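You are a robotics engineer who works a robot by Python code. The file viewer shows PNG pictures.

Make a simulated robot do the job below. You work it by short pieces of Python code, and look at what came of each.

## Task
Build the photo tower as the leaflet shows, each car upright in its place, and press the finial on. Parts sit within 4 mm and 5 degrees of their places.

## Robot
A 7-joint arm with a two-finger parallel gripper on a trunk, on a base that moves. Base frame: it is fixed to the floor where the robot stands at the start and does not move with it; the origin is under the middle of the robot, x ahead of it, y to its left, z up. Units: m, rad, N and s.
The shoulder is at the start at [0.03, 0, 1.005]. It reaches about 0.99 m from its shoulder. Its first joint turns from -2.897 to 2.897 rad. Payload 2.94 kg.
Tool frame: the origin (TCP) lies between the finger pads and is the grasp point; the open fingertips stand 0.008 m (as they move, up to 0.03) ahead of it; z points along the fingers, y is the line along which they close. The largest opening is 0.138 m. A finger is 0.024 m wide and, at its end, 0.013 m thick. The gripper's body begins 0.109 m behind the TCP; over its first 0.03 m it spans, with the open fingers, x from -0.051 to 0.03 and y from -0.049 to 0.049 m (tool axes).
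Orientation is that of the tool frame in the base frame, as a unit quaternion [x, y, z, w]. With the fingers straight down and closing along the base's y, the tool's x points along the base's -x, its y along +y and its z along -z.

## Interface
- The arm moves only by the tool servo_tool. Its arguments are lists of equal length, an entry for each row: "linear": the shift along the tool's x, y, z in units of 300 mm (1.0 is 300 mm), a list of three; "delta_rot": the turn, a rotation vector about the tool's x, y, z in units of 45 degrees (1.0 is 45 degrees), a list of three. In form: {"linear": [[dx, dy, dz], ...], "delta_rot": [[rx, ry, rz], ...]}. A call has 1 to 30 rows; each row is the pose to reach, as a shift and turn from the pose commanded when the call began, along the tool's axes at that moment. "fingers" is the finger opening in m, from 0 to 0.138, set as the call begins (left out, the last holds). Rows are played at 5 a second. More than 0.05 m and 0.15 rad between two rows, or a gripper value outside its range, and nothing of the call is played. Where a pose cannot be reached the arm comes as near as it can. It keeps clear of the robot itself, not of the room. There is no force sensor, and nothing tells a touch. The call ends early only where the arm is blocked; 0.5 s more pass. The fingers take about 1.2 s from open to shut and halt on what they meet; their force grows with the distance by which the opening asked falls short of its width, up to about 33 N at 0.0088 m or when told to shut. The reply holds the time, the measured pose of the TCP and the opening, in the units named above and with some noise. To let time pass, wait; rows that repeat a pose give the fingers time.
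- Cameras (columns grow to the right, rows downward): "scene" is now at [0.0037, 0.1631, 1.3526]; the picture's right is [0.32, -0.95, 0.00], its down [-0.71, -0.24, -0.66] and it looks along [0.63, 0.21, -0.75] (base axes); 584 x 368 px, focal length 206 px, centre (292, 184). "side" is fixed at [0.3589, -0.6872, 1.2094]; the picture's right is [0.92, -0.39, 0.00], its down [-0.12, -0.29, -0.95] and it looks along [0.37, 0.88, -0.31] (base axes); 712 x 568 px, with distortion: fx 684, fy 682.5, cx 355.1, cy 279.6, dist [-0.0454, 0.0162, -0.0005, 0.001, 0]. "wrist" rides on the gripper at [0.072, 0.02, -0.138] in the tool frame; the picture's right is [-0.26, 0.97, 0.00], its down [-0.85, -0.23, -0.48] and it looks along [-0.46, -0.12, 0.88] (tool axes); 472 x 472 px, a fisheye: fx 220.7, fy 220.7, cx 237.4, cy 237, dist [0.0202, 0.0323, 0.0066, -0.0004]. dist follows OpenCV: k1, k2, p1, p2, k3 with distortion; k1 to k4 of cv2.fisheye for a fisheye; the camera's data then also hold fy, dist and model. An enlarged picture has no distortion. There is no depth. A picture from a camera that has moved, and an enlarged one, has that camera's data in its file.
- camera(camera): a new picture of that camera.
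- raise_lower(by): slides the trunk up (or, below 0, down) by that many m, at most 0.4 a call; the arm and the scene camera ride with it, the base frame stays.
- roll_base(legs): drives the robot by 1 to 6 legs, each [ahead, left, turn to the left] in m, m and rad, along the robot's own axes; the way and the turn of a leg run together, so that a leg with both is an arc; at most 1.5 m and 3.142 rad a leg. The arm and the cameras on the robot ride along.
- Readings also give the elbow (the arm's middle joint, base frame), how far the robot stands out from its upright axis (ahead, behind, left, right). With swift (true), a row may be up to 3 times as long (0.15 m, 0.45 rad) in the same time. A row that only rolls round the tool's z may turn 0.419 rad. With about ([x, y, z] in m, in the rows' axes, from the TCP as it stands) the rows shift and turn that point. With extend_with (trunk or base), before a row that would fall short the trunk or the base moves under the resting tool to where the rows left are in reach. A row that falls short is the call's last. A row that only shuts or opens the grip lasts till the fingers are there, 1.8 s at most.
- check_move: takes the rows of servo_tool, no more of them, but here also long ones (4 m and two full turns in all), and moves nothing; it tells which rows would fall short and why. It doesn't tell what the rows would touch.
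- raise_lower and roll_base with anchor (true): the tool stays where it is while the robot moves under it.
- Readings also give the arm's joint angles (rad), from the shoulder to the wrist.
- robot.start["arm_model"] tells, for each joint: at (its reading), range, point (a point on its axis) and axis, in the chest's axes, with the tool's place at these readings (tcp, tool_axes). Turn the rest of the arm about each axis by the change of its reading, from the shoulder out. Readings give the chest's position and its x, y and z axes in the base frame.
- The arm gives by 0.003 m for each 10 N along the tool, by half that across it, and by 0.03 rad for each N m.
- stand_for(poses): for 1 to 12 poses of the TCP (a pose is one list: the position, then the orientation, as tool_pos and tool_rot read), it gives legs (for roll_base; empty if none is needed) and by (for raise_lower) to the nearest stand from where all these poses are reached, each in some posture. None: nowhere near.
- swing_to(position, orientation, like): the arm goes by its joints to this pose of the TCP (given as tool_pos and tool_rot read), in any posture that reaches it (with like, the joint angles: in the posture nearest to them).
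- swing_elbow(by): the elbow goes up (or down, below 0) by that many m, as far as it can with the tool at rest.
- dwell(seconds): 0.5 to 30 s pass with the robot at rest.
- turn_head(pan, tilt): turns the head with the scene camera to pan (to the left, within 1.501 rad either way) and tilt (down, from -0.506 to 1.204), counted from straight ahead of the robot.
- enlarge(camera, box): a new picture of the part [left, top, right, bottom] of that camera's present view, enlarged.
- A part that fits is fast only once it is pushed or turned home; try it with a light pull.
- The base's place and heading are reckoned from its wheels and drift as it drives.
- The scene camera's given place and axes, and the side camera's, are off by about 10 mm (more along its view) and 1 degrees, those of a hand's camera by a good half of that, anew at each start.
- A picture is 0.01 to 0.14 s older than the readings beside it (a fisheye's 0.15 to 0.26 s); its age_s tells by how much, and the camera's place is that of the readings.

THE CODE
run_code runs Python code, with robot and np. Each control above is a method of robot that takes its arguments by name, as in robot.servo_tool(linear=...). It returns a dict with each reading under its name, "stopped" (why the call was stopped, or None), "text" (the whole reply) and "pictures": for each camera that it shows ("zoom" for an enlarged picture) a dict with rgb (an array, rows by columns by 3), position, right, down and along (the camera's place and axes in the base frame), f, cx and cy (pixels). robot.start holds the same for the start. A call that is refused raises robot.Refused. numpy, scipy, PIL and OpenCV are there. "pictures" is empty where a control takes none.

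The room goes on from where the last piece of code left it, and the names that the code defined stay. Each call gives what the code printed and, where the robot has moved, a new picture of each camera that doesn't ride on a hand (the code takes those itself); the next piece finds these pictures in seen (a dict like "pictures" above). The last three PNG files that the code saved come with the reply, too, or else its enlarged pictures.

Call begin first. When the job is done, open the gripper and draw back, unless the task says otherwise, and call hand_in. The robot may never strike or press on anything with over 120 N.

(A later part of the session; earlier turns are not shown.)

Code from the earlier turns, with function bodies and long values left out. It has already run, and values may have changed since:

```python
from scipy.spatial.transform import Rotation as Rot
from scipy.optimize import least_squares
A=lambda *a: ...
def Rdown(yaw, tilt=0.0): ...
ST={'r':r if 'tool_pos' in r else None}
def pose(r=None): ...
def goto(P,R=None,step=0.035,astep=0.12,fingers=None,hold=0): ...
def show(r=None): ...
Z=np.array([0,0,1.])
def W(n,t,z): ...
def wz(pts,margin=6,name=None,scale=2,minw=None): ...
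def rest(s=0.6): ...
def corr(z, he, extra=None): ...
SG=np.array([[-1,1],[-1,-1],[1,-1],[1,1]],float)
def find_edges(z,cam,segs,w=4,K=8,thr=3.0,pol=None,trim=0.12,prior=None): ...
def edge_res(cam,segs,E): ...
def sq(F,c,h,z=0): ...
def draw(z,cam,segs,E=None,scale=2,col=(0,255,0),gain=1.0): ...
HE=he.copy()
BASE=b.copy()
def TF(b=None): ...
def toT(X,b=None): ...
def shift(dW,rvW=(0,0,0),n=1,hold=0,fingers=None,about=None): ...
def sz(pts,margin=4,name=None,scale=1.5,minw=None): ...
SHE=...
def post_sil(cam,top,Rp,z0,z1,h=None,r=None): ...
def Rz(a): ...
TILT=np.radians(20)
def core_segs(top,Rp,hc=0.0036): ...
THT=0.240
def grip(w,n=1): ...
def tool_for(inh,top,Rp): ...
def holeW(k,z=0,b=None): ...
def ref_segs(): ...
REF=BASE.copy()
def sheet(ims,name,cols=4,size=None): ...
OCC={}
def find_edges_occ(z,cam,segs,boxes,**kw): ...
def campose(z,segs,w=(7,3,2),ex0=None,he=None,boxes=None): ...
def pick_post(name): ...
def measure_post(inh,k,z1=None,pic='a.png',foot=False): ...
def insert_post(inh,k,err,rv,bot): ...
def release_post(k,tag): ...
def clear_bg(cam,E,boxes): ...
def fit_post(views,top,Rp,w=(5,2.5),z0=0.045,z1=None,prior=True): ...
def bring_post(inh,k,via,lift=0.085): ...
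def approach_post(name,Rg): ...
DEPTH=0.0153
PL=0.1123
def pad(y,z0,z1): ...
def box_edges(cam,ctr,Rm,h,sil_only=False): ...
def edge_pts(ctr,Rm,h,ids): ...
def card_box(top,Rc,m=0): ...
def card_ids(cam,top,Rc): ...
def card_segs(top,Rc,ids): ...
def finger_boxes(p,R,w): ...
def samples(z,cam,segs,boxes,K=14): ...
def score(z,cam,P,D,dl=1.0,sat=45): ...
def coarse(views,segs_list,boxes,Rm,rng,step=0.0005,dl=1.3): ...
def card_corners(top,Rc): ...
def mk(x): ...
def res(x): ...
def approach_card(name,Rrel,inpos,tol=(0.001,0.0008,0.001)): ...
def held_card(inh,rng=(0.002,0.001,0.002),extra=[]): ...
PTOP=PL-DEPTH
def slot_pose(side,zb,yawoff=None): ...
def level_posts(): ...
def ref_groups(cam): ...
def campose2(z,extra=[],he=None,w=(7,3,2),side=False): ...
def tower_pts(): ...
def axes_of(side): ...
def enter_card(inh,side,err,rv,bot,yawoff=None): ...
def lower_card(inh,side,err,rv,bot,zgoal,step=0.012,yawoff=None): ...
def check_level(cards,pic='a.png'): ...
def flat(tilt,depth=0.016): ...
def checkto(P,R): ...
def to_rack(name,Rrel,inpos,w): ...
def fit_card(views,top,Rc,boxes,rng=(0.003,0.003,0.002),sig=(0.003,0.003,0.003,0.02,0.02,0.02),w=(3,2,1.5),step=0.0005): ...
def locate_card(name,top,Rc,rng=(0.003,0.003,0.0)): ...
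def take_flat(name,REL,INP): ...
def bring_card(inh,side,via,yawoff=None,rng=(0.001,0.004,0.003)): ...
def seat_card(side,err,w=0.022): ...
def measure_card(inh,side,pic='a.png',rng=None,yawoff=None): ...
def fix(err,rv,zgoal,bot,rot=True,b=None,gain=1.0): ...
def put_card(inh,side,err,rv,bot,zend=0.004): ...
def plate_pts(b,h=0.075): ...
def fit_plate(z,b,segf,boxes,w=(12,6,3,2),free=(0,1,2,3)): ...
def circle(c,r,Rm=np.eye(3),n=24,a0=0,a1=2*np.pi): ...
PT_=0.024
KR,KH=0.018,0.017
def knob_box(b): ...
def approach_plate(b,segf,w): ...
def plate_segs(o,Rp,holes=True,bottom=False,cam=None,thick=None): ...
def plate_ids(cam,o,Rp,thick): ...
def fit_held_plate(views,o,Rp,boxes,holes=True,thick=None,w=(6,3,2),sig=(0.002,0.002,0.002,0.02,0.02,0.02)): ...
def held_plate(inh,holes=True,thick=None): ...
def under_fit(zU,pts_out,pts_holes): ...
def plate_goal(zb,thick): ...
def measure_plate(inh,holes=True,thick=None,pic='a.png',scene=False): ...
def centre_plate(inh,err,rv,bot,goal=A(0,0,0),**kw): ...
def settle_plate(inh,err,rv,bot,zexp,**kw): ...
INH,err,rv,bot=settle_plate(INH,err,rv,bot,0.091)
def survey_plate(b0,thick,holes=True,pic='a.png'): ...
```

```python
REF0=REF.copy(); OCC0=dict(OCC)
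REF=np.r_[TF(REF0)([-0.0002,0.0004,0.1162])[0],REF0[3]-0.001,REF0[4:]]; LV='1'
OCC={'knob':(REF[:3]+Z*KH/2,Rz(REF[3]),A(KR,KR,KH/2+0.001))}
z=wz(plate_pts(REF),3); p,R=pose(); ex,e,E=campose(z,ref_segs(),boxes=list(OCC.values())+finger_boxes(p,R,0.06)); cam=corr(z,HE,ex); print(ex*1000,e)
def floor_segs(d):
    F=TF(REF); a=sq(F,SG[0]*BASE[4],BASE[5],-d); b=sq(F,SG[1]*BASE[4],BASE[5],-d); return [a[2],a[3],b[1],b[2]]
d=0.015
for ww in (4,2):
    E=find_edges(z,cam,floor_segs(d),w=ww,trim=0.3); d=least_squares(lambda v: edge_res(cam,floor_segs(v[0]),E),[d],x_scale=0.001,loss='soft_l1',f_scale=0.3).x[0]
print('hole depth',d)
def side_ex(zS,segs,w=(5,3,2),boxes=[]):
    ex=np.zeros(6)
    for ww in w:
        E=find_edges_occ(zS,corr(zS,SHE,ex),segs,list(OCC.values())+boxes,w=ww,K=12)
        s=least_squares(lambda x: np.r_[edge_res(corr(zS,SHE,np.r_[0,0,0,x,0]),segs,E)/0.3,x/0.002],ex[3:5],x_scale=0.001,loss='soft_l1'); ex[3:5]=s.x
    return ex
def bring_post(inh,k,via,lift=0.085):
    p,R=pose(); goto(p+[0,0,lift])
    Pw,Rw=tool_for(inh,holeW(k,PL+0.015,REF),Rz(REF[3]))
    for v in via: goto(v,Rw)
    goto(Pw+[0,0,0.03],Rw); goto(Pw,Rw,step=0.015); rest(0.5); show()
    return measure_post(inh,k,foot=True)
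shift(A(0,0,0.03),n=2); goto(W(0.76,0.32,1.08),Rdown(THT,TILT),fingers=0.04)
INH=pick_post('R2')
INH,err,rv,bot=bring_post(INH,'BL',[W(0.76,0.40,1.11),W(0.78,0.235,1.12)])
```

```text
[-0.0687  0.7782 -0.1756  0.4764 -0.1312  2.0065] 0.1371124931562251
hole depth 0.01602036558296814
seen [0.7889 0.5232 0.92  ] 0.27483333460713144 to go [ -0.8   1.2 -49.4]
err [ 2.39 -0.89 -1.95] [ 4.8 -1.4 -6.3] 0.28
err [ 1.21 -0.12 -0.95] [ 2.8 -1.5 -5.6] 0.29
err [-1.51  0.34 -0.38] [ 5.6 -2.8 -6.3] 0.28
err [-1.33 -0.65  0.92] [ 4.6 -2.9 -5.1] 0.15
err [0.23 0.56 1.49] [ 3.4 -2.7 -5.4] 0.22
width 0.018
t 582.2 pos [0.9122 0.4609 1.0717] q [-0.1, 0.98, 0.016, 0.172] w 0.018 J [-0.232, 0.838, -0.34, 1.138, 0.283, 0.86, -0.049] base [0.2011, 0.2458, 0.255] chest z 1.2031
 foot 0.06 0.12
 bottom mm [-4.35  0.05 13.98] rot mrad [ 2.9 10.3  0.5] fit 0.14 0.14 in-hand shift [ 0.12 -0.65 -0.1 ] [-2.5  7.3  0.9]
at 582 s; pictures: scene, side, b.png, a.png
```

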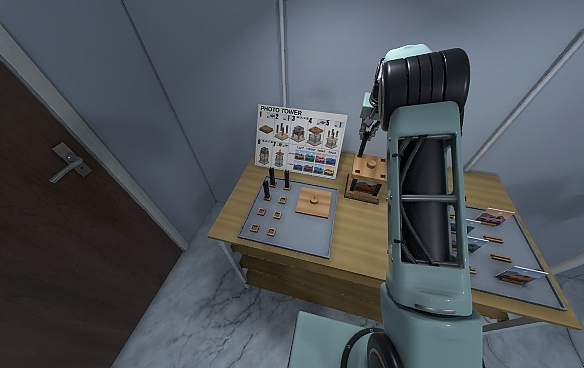

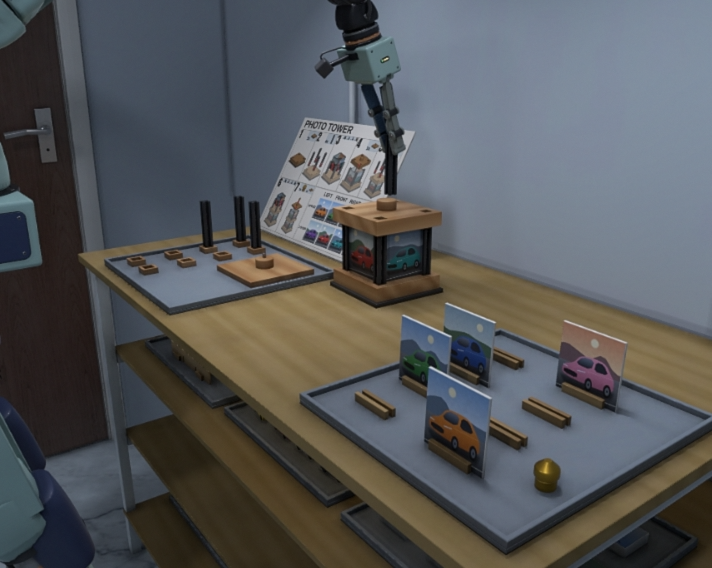

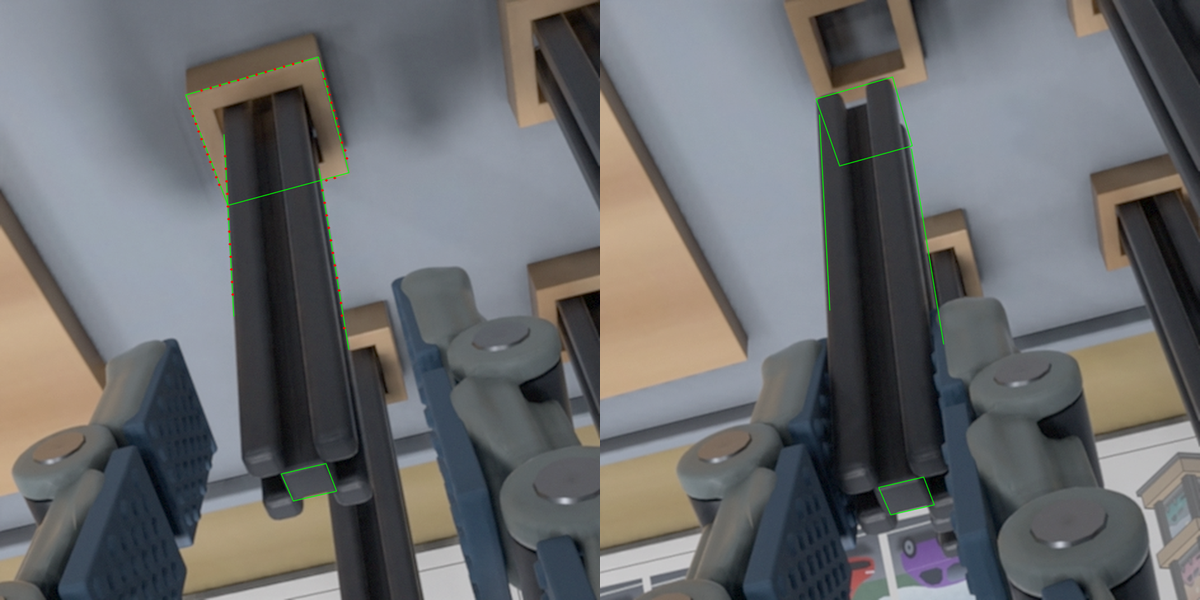

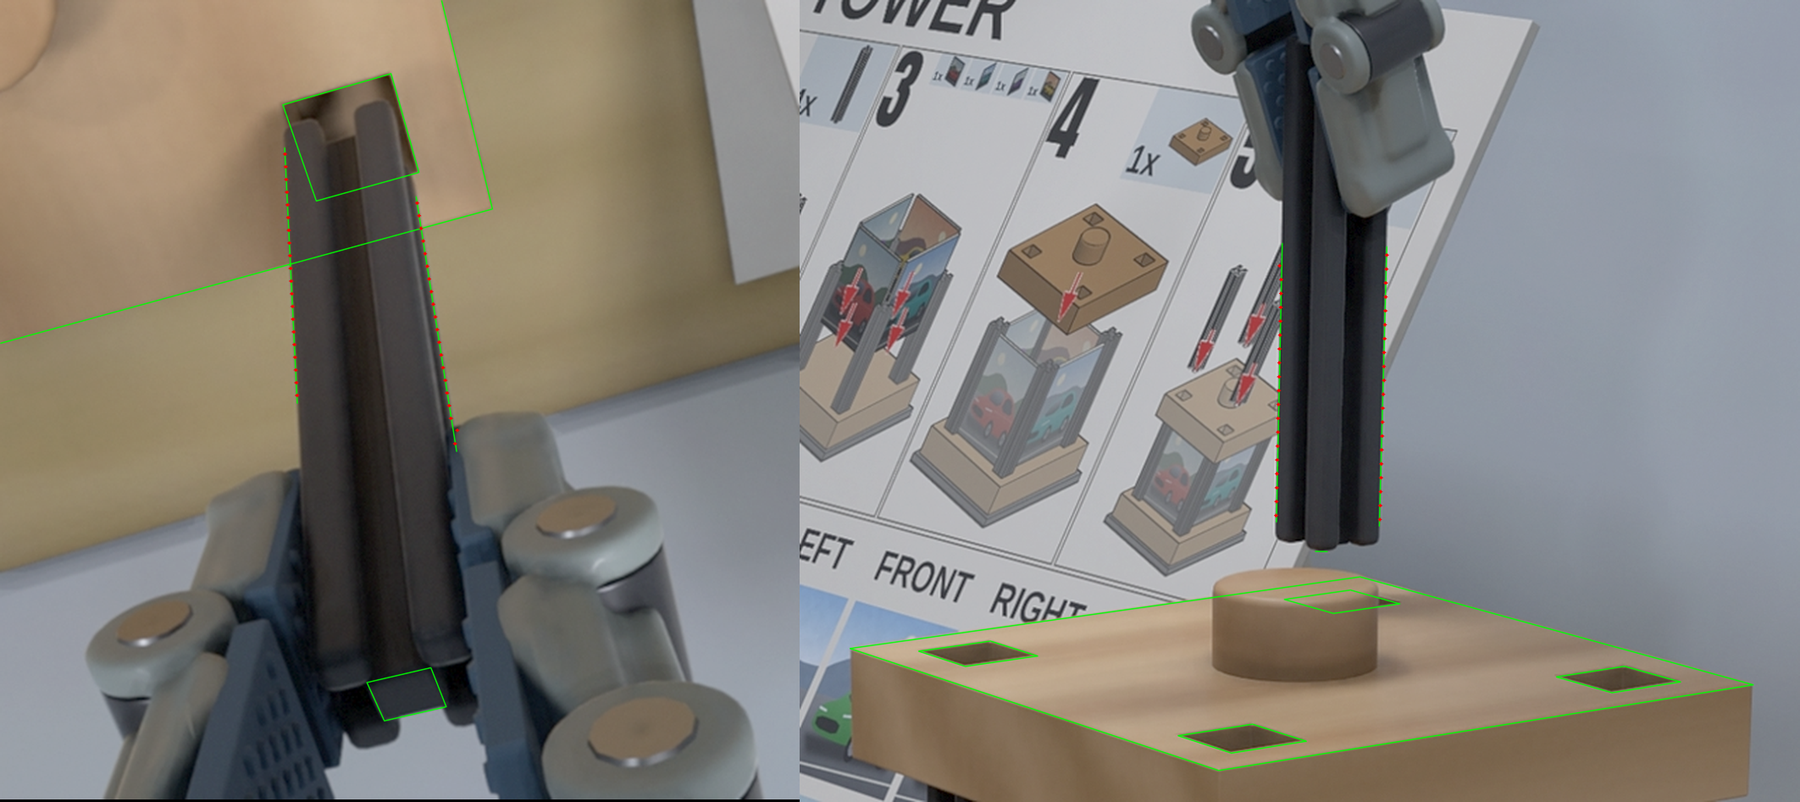

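```python
def insert_post(inh,k,err,rv,bot):
    fix(err,rv,0.006,bot,rot=np.abs(rv).max()>0.005); rest(0.5); inh,err,rv,bot=measure_post(inh,k,pic=None)
    for attempt in range(4):
        for i in range(10):
            tol=0.0003 if i<4 else 0.00045
            if np.abs(err[:2]).max()<tol and 0.0003<err[2]<0.0032: break
            fix(err,rv,0.0016 if i%2==0 else 0.0026,bot,rot=np.abs(rv).max()>0.008); rest(0.5)
            inh,err,rv,bot=measure_post(inh,k,pic=None)
        else: raise RuntimeError('cannot centre')
        dz=err[2]+0.0025
        shift(A(0,0,-dz),n=4); rest(0.5); inh,err,rv,bot=measure_post(inh,k,z1=0.1,pic=None)
        if err[2]<-0.0012: break
        print('not in; lifting'); shift(A(0,0,0.005),n=2); rest(0.5); inh,err,rv,bot=measure_post(inh,k,pic=None)
    else: raise RuntimeError('no entry')
    for i in range(7):
        left=err[2]+DEPTH
        if left<0.0007: break
        dz=min(0.0045,left+0.0003); z0=err[2]
        tp=err[:2]+PL*A(rv[1],-rv[0]); lat=-tp*(np.abs(tp)>0.0006)*0.7
        shift(Rot.from_euler('z',REF[3]).apply([lat[0],lat[1],-dz]),n=4); rest(0.5); inh,err,rv,bot=measure_post(inh,k,z1=0.085,pic=None)
        if z0-err[2]<dz-0.0028: raise RuntimeError('stuck')
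        if z0-err[2]<0.0004 and left<0.0016: break
    return inh,err,rv,bot
def check_post(k,pic='a.png'):
    top=holeW(k,PL-DEPTH,REF); Rp=Rz(REF[3]); bp=TF(REF)(np.c_[SG*0.07,np.zeros(4)])
    zA=wz(bp,3); zB=wz([top,holeW(k,0,REF)],14); zS=sz([top]+list(bp),3)
    ex,e,E=campose(zA,ref_segs()); cam=corr(zB,HE,ex); cS=corr(zS,SHE,side_ex(zS,ref_segs()))
    t,R2,Es,e2=fit_post([(zB,cam),(zS,cS)],top,Rp,z0=0.004,z1=0.075)
    print(' standing',k,'top mm',np.round((toT(t,REF)-toT(top,REF))*1000,2),'rot',np.round(Rot.from_matrix(Rp.T@R2).as_rotvec()*1000,1),round(e2,2),'side ex',side_ex(zS,ref_segs())[3:5]*1000)
    if pic: sheet([draw(zB,cam,post_sil(cam,t,R2,0.004,0.09)+core_segs(t,R2)+ref_segs(),Es[0],gain=1.5),draw(zS,cS,post_sil(cS,t,R2,0.004,0.09)+core_segs(t,R2)+ref_segs(),Es[1],gain=1.5,scale=1.66)],pic,2,size=600)
    return t
INH,err,rv,bot=insert_post(INH,'BL',err,rv,bot)
release_post('BL','1')
shift(A(0,0,0.03),n=2); goto(W(0.76,0.30,1.13),Rdown(THT,TILT)); goto(W(0.76,0.45,1.06),Rdown(THT,TILT))
INH=pick_post('L2')
INH,err,rv,bot=bring_post(INH,'BR',[W(0.76,0.40,1.11),W(0.78,0.13,1.12)])
```

```text
bottom mm [0.62 0.33 6.04] rot mrad [2.8 3.  0.5] fit 0.14 0.2 in-hand shift [-0.09 -0.02  0.03] [-0.2  0.9  0.1]
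 bottom mm [0.57 0.32 2.92] rot mrad [3.3 2.7 0.5] fit 0.12 0.16 in-hand shift [ 0.07  0.02 -0.03] [-0.  -0.4  0. ]
 bottom mm [0.3  1.24 1.81] rot mrad [2.2 3.6 0.5] fit 0.12 0.14 in-hand shift [-0.14  0.01  0.05] [ 0.4  1.1 -0.1]
 bottom mm [-0.26 -0.01  2.82] rot mrad [3.  2.8 0.5] fit 0.13 0.18 in-hand shift [ 0.12 -0.   -0.05] [-0.4 -0.8  0.1]
 bottom mm [ 0.28 -0.25 -3.29] rot mrad [4.3 2.4 1.2] fit 0.13 0.12 in-hand shift [-0.08 -0.02  0.03] [-0.2  0.   0.1]
 bottom mm [ 0.34 -0.29 -7.4 ] rot mrad [3.2 2.9 1. ] fit 0.12 0.15 in-hand shift [ 0.07  0.04 -0.03] [ 0.5 -0.4 -0.2]
 bottom mm [  0.04   0.14 -11.71] rot mrad [1.5 3.  0.1] fit 0.12 0.17 in-hand shift [ 0.01  0.01 -0.  ] [-0.   0.7  0. ]
 bottom mm [  0.29   0.22 -14.66] rot mrad [3.  3.5 0.3] fit 0.12 0.2 in-hand shift [ 0.06  0.02 -0.02] [ 0.4 -1.1 -0.1]
 standing BL top mm [ 0.24  0.37 -0.  ] rot [-1.2 -0.2 -0. ] 0.22 side ex [ 0.137  -0.2139]
seen [0.7886 0.5915 0.92  ] 0.42085751710193087 to go [  2.9  -2.  -49.8]
err [0.46 1.16 0.83] [-2.8  6.9 -5. ] 0.28
err [ 0.63  0.4  -0.48] [-3.9  6.9 -4.9] 0.18
width 0.0182
t 619.2 pos [0.9323 0.3621 1.079 ] q [-0.096, 0.979, 0.022, 0.179] w 0.0182 J [-0.112, 0.824, -0.414, 1.166, 0.44, 0.864, -0.291] base [0.2011, 0.2458, 0.255] chest z 1.2038
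 foot 0.26 0.1
 bottom mm [-1.53  0.43 20.78] rot mrad [11.8 -3.5 -4.4] fit 0.21 0.22 in-hand shift [ 0.3  -0.42 -0.39] [-2.9  0.4  1.1]
at 619 s; pictures: scene, side, c.png, b.png, a.png
```

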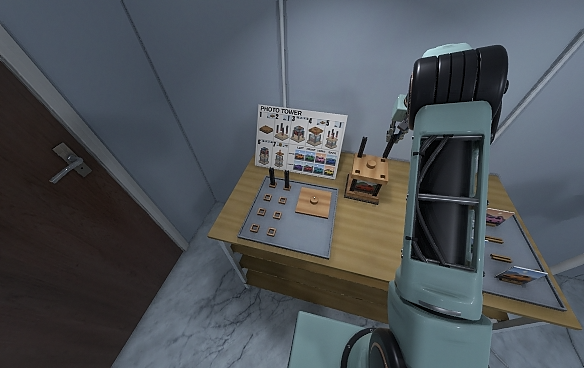

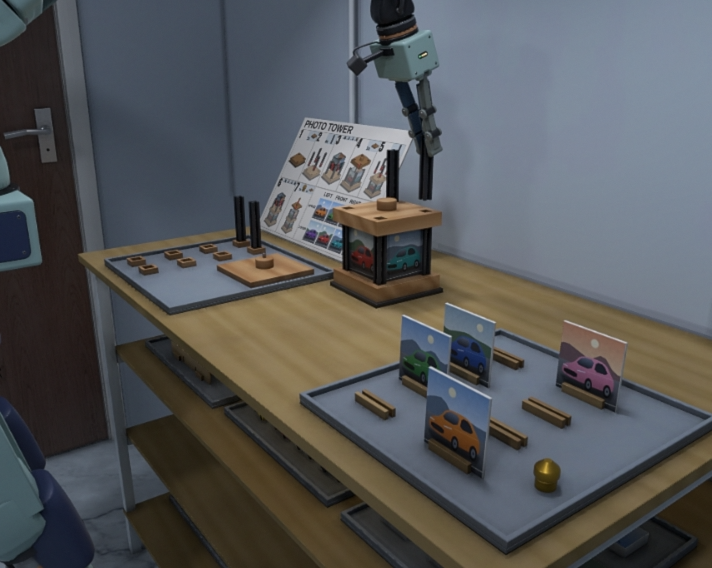

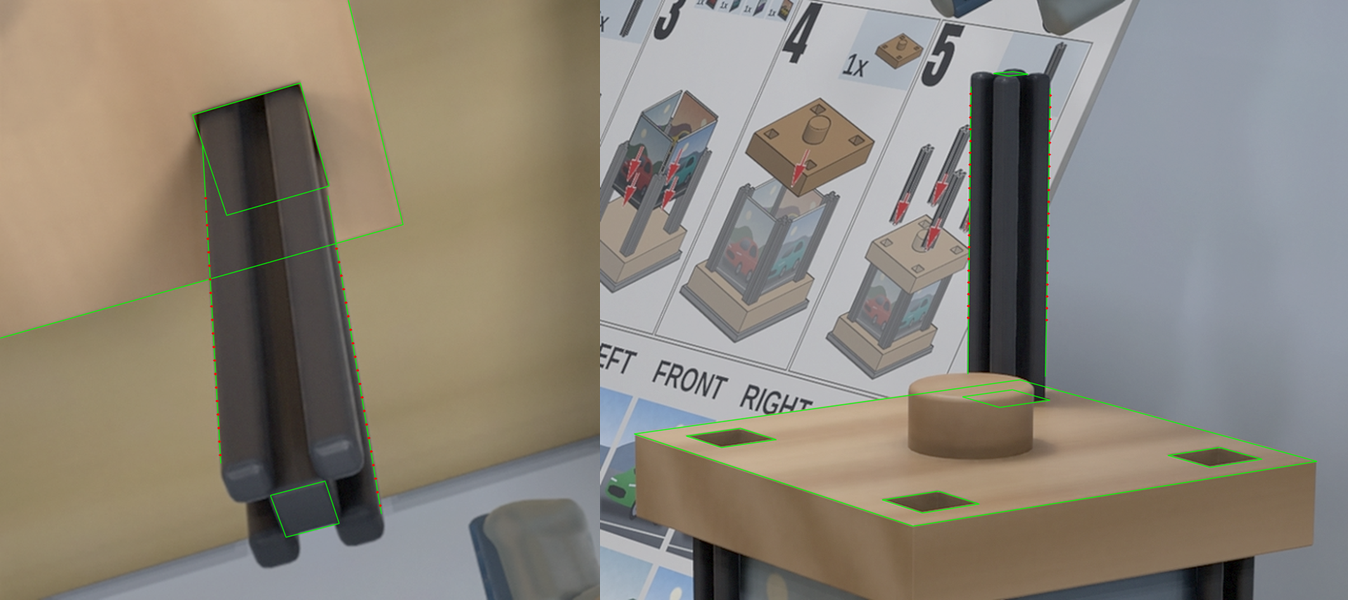

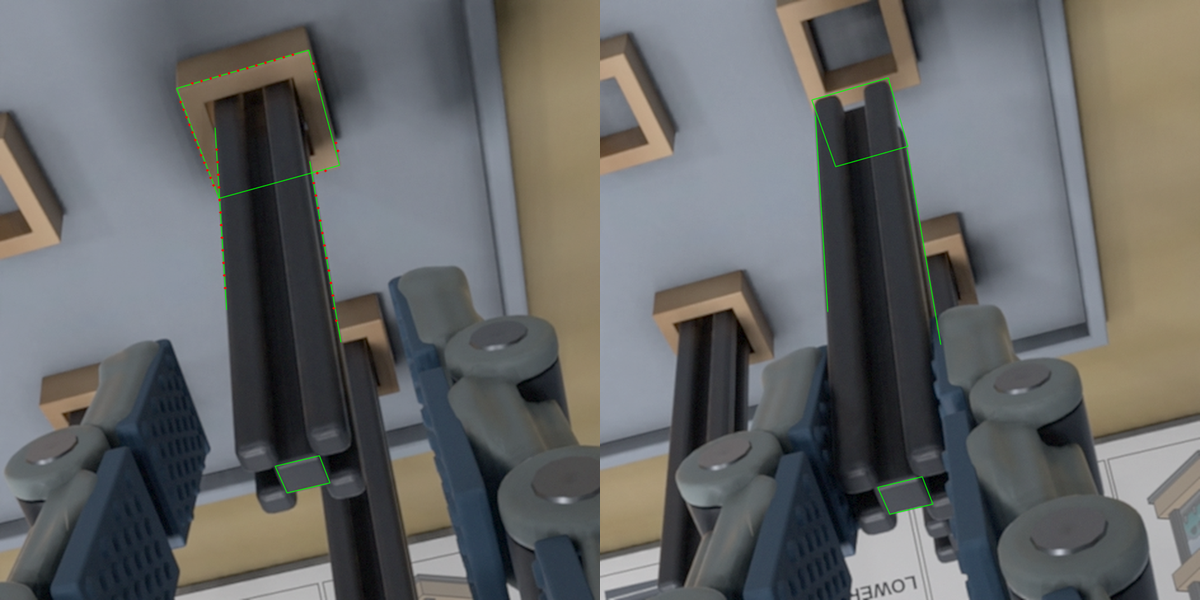

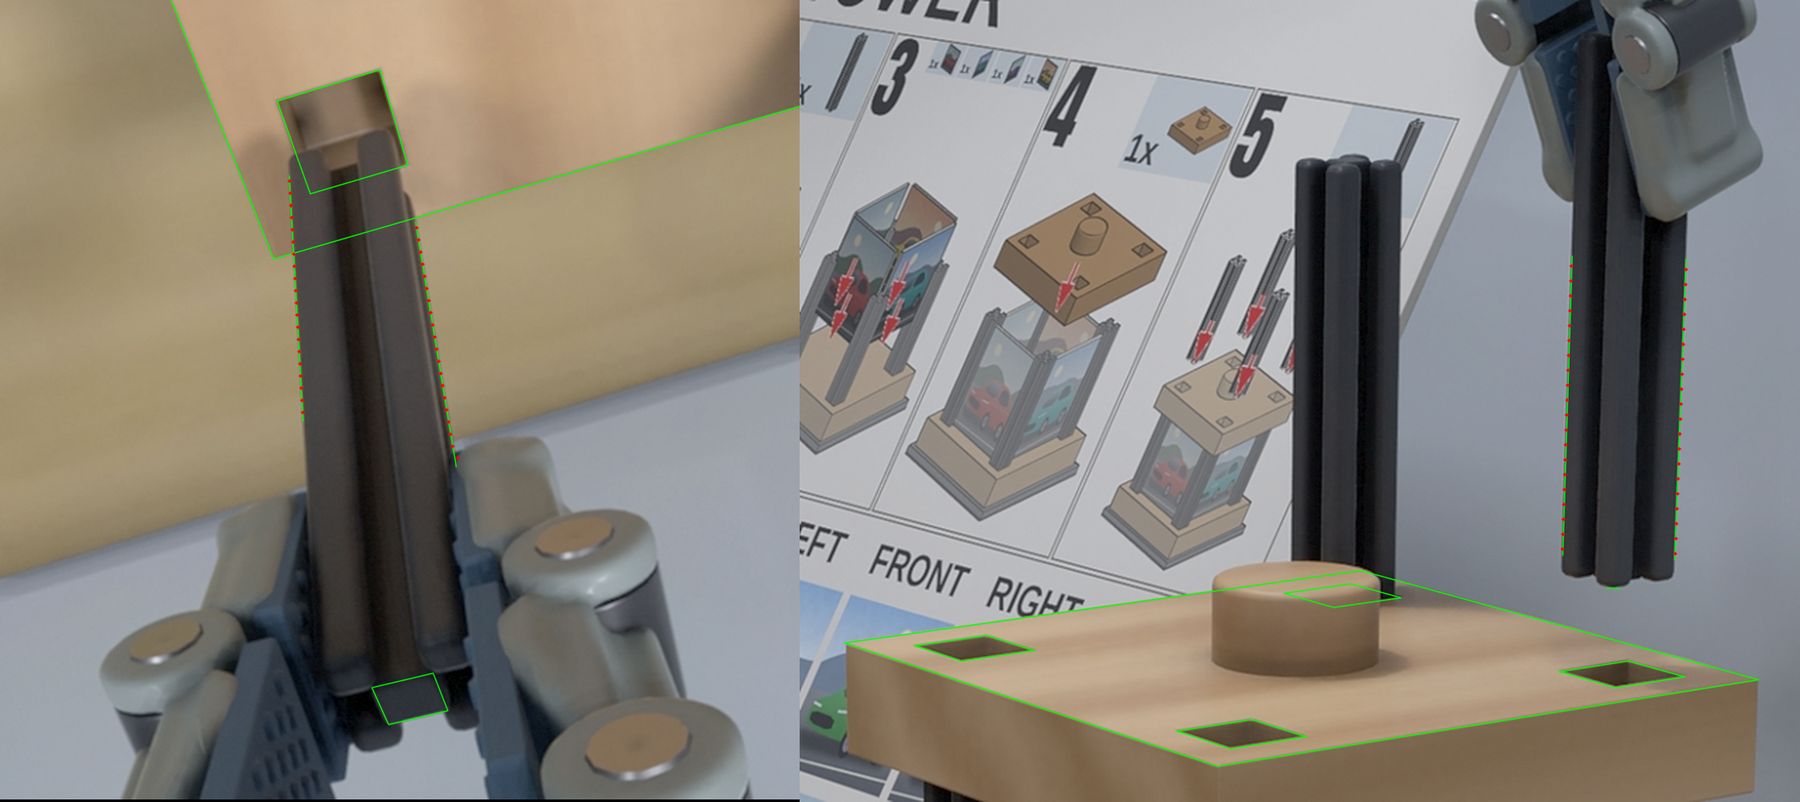

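```python
INH,err,rv,bot=insert_post(INH,'BR',err,rv,bot)
release_post('BR','1')
shift(A(0,0,0.03),n=2); goto(W(0.76,0.20,1.13),Rdown(THT,TILT)); goto(W(0.78,0.45,1.06),Rdown(THT,TILT))
INH=pick_post('R3')
INH,err,rv,bot=bring_post(INH,'FL',[W(0.78,0.45,1.11),W(0.78,0.235,1.12)])
```

```text
bottom mm [-1.71 -0.87  5.11] rot mrad [0.2 2.5 3.3] fit 0.24 0.19 in-hand shift [ 0.05  0.06 -0.02] [-0.3 -0.1  0.1]
 bottom mm [-0.06 -0.4   2.61] rot mrad [1.2 1.5 3.6] fit 0.21 0.19 in-hand shift [ 0.09  0.01 -0.03] [ 0.2 -0.9 -0.1]
 bottom mm [-0.33  0.54  2.59] rot mrad [0.2 2.4 3.5] fit 0.22 0.19 in-hand shift [-0.11 -0.04  0.04] [-0.2  1.   0.1]
 bottom mm [-0.33  0.52  1.39] rot mrad [0.6 2.1 3.5] fit 0.21 0.21 in-hand shift [ 0.1   0.03 -0.04] [ 0.2 -0.4 -0.1]
 bottom mm [ 0.95 -0.17  2.25] rot mrad [0.8 1.8 3.5] fit 0.21 0.21 in-hand shift [ 0.07 -0.   -0.03] [ 0.2 -0.5 -0.1]
 bottom mm [-0.11  0.57  2.34] rot mrad [0.4 2.  3.5] fit 0.22 0.18 in-hand shift [-0.22 -0.02  0.08] [-0.4  0.7  0.1]
 bottom mm [0.4  0.73 2.23] rot mrad [0.  2.5 3.6] fit 0.23 0.21 in-hand shift [ 0.04  0.   -0.02] [ 0.6  0.7 -0.2]
 bottom mm [-0.   -0.31  1.96] rot mrad [1.4 1.4 3.6] fit 0.21 0.14 in-hand shift [-0.16 -0.04  0.06] [-0.4 -1.6  0.2]
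 bottom mm [ 0.05 -0.07 -3.22] rot mrad [0.9 1.1 5. ] fit 0.22 0.18 in-hand shift [ 0.17  0.03 -0.06] [ 0.   0.6 -0. ]
 bottom mm [ 0.16 -0.27 -8.23] rot mrad [0.5 1.5 4.2] fit 0.22 0.16 in-hand shift [ 0.08  0.02 -0.03] [ 0.1 -0.7 -0.1]
 bottom mm [  0.32  -0.27 -12.17] rot mrad [1.7 0.9 4.1] fit 0.23 0.16 in-hand shift [ 0.1  -0.01 -0.04] [-0.2 -1.1  0.1]
 bottom mm [  0.07  -0.27 -15.4 ] rot mrad [0.8 0.2 4.5] fit 0.22 0.15 in-hand shift [-0.17 -0.03  0.06] [-0.1  1.4  0. ]
 standing BR top mm [ 0.11 -0.03 -0.  ] rot [-2.5  0.6 -0. ] 0.29 side ex [ 0.1601 -0.0351]
seen [0.869  0.5213 0.92  ] 0.2520997870261432 to go [  3.2  -0.7 -52.3]
err [ 0.69 -0.09  0.18] [-2.2 -3.  -1.5] 0.16
width 0.0181
t 659.2 pos [0.8162 0.4433 1.0704] q [-0.094, 0.981, 0.018, 0.17] w 0.0181 J [-0.37, 0.583, -0.41, 1.607, 0.295, 0.663, -0.073] base [0.2011, 0.2458, 0.255] chest z 1.2037
 foot -0.15 0.09
 bottom mm [-1.8   1.64 13.4 ] rot mrad [-0.7  4.8 -7.6] fit 0.15 0.17 in-hand shift [0.36 0.39 0.04] [ 3.8  0.2 -1.4]
at 659 s; pictures: scene, side, c.png, b.png, a.png
```

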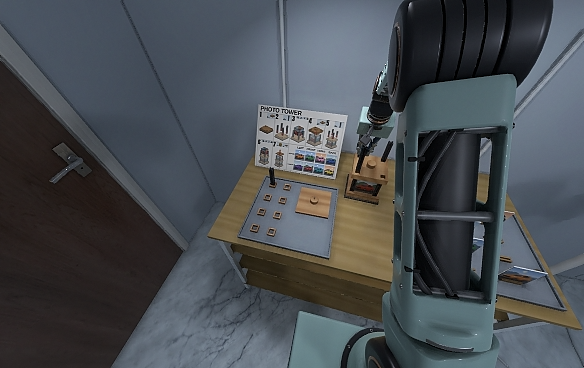

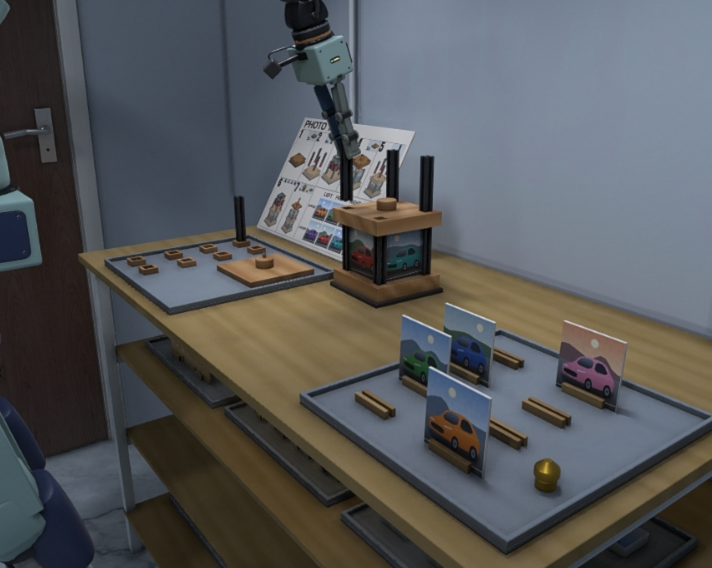

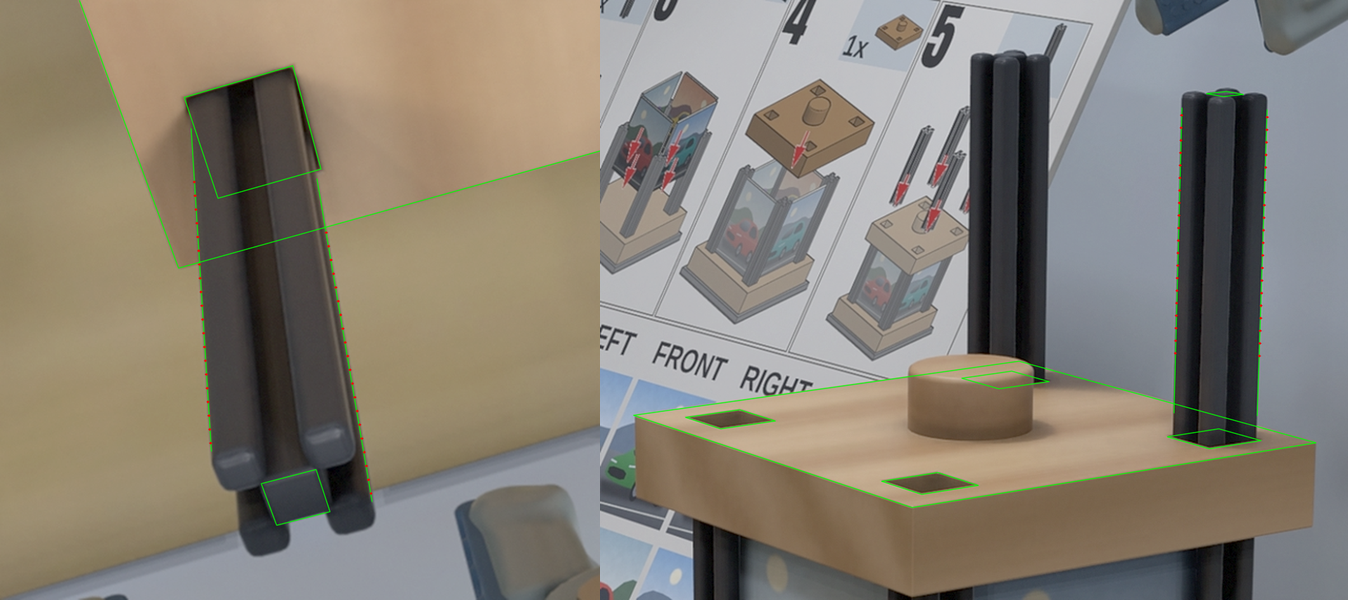

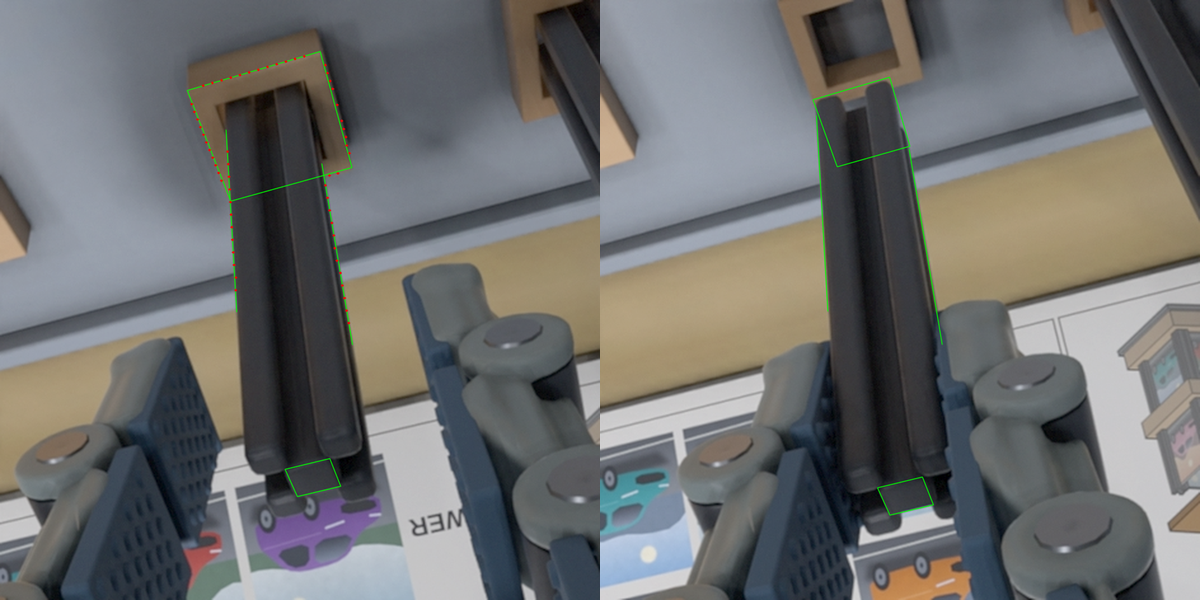

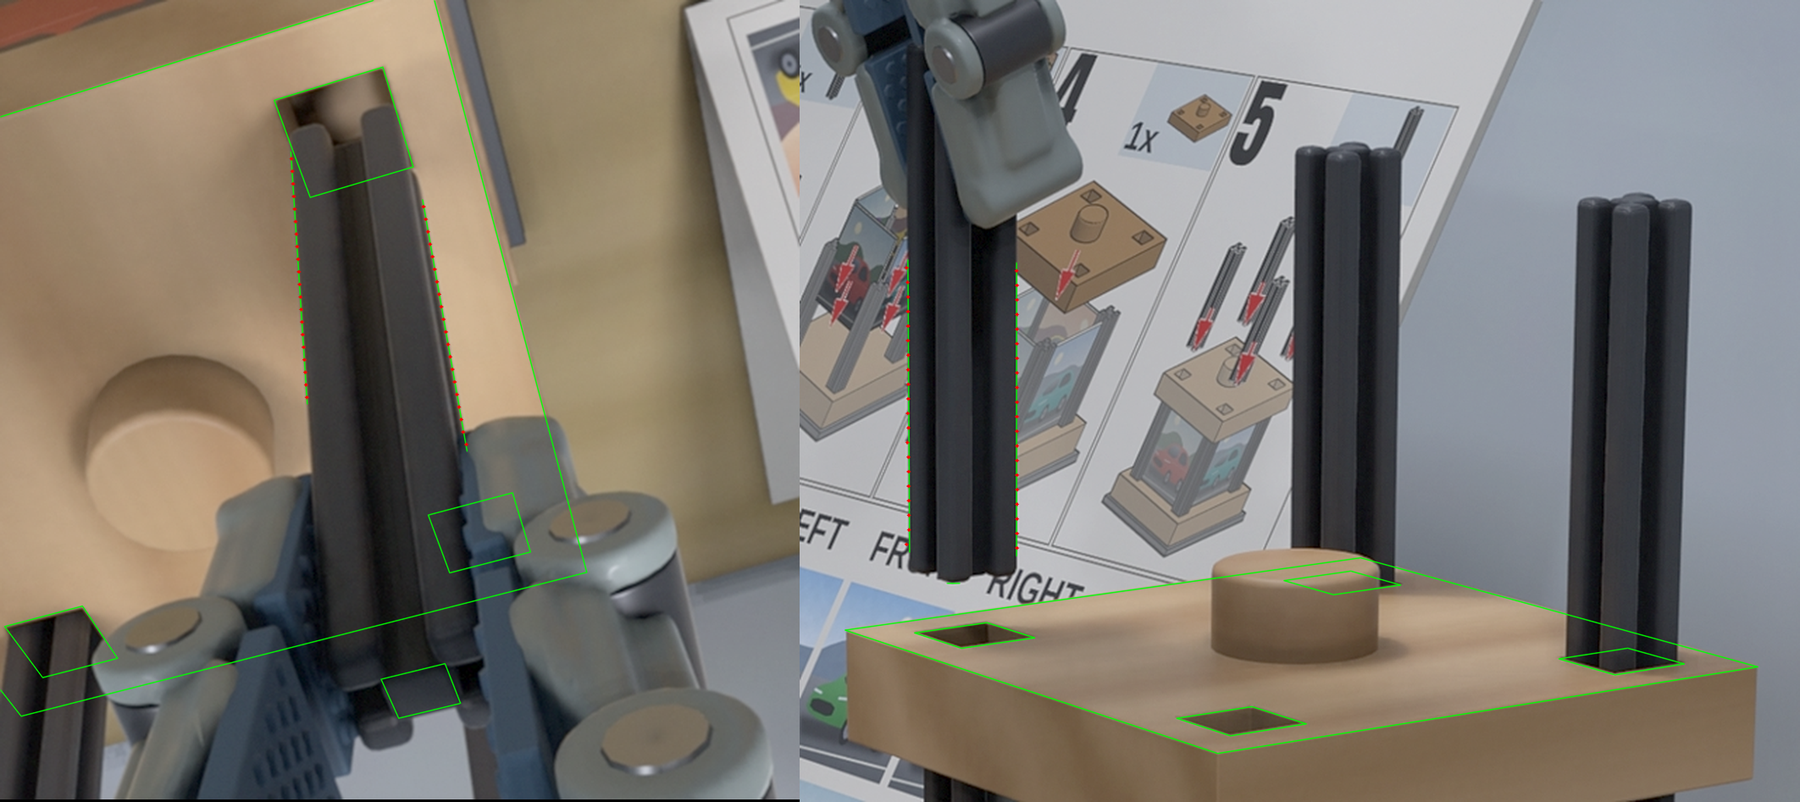

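```python
INH,err,rv,bot=insert_post(INH,'FL',err,rv,bot)
release_post('FL','1')
shift(A(0,0,0.03),n=2); goto(W(0.76,0.27,1.13),Rdown(THT,TILT)); goto(W(0.78,0.48,1.06),Rdown(THT,TILT))
INH=pick_post('L3')
INH,err,rv,bot=bring_post(INH,'FR',[W(0.76,0.45,1.11),W(0.76,0.13,1.12)])
```

```text
bottom mm [1.59 0.99 4.95] rot mrad [ 4.3 -5.7  2.6] fit 0.14 0.19 in-hand shift [ 0.18  0.04 -0.06] [ 0.2 -1.  -0.1]
 bottom mm [ 0.63 -0.43  1.32] rot mrad [ 0.7 -3.7  0.8] fit 0.15 0.29 in-hand shift [ 0.34  0.1  -0.12] [ 0.3 -0.7 -0.1]
 bottom mm [ 0.51 -0.45  3.89] rot mrad [ 8.4 -8.   3.3] fit 0.09 0.22 in-hand shift [-0.47 -0.15  0.17] [-0.7  3.1  0.3]
 bottom mm [0.51 0.24 1.12] rot mrad [-8.4  1.   1. ] fit 0.13 0.25 in-hand shift [ 0.23  0.06 -0.08] [ 0.8 -3.1 -0.3]
 bottom mm [-0.77  0.7   1.96] rot mrad [0.5 3.  1.6] fit 0.13 0.19 in-hand shift [-0.01  0.04  0.01] [ 0.4 -0.8 -0.2]
 bottom mm [ 0.34 -0.21  1.1 ] rot mrad [1.1 3.4 1.7] fit 0.13 0.32 in-hand shift [ 0.16  0.03 -0.05] [-1.1  4.9  0.4]
 bottom mm [ 0.44  0.02 -0.99] rot mrad [ 7.7 -0.8  4. ] fit 0.11 0.16 in-hand shift [-0.47 -0.14  0.17] [-0.2 -1.3  0.1]
not in; lifting
 bottom mm [0.91 0.01 2.58] rot mrad [0.1 4.1 1.4] fit 0.14 0.3 in-hand shift [ 0.54  0.18 -0.19] [ 0.1  2.4 -0. ]
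 bottom mm [ 0.83 -0.39  1.46] rot mrad [-2.3  5.2  0.7] fit 0.14 0.31 in-hand shift [ 0.04 -0.02 -0.01] [ 0.6 -4.2 -0.2]
 bottom mm [-0.26 -0.7   2.58] rot mrad [-0.9  4.8  1.3] fit 0.13 0.29 in-hand shift [ 0.03  0.02 -0.01] [ 0.  -0.5 -0. ]
 bottom mm [-0.38  0.26  1.32] rot mrad [0.7 3.4 1.6] fit 0.13 0.27 in-hand shift [-0.29 -0.1   0.11] [-0.5  1.9  0.2]
 bottom mm [-0.56  0.06  1.43] rot mrad [-5.1  7.4 -0.5] fit 0.16 0.36 in-hand shift [ 0.57  0.17 -0.21] [ 0.8  0.5 -0.3]
 bottom mm [-0.45  0.13  2.75] rot mrad [-1.4  4.8  0.6] fit 0.13 0.33 in-hand shift [-0.36 -0.1   0.13] [-0.7  1.2  0.3]
 bottom mm [-0.14 -0.21 -2.41] rot mrad [0.4 3.8 1.2] fit 0.12 0.3 in-hand shift [-0.11 -0.    0.04] [-0.1 -0.6  0. ]
 bottom mm [ 0.18 -0.23 -7.3 ] rot mrad [0.3 3.6 1.5] fit 0.12 0.28 in-hand shift [ 0.04 -0.01 -0.02] [ 0.4 -1.2 -0.2]
 bottom mm [ -0.28  -0.5  -11.73] rot mrad [-2.9  4.5 -0.5] fit 0.13 0.32 in-hand shift [ 0.31  0.09 -0.11] [ 0.6 -1.8 -0.2]
 bottom mm [ -0.24  -0.45 -15.34] rot mrad [-0.2  3.7  0.7] fit 0.13 0.3 in-hand shift [-0.2  -0.06  0.07] [-0.4  0.4  0.1]
 standing FL top mm [-0.47 -0.32 -0.  ] rot [ 1.6 -2.6 -0. ] 0.16 side ex [ 0.2416 -0.2452]
seen [0.8696 0.5921 0.92  ] 0.2550136416909803 to go [  1.7   0.3 -50.8]
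err [-2.11 -1.81  2.57] [-0.4 -3.6  2.3] 0.16
err [-0.32 -1.46 -0.05] [ 1.1 -1.7  2.7] 0.15
err [ 0.21 -0.25  0.18] [ 0.7 -1.9  1.5] 0.4
width 0.018
t 708.1 pos [0.836  0.3442 1.0752] q [-0.093, 0.98, 0.019, 0.174] w 0.018 J [-0.227, 0.574, -0.473, 1.628, 0.447, 0.679, -0.37] base [0.2011, 0.2458, 0.255] chest z 1.2032
 foot -1.62 0.89
 bottom mm [-2.23  0.77 17.45] rot mrad [ 4.3 10.2 -7. ] fit 0.08 0.11 in-hand shift [ 0.18  0.4  -0.06] [-0.3  9.   0.1]
at 708 s; pictures: scene, side, c.png, b.png, a.png
```

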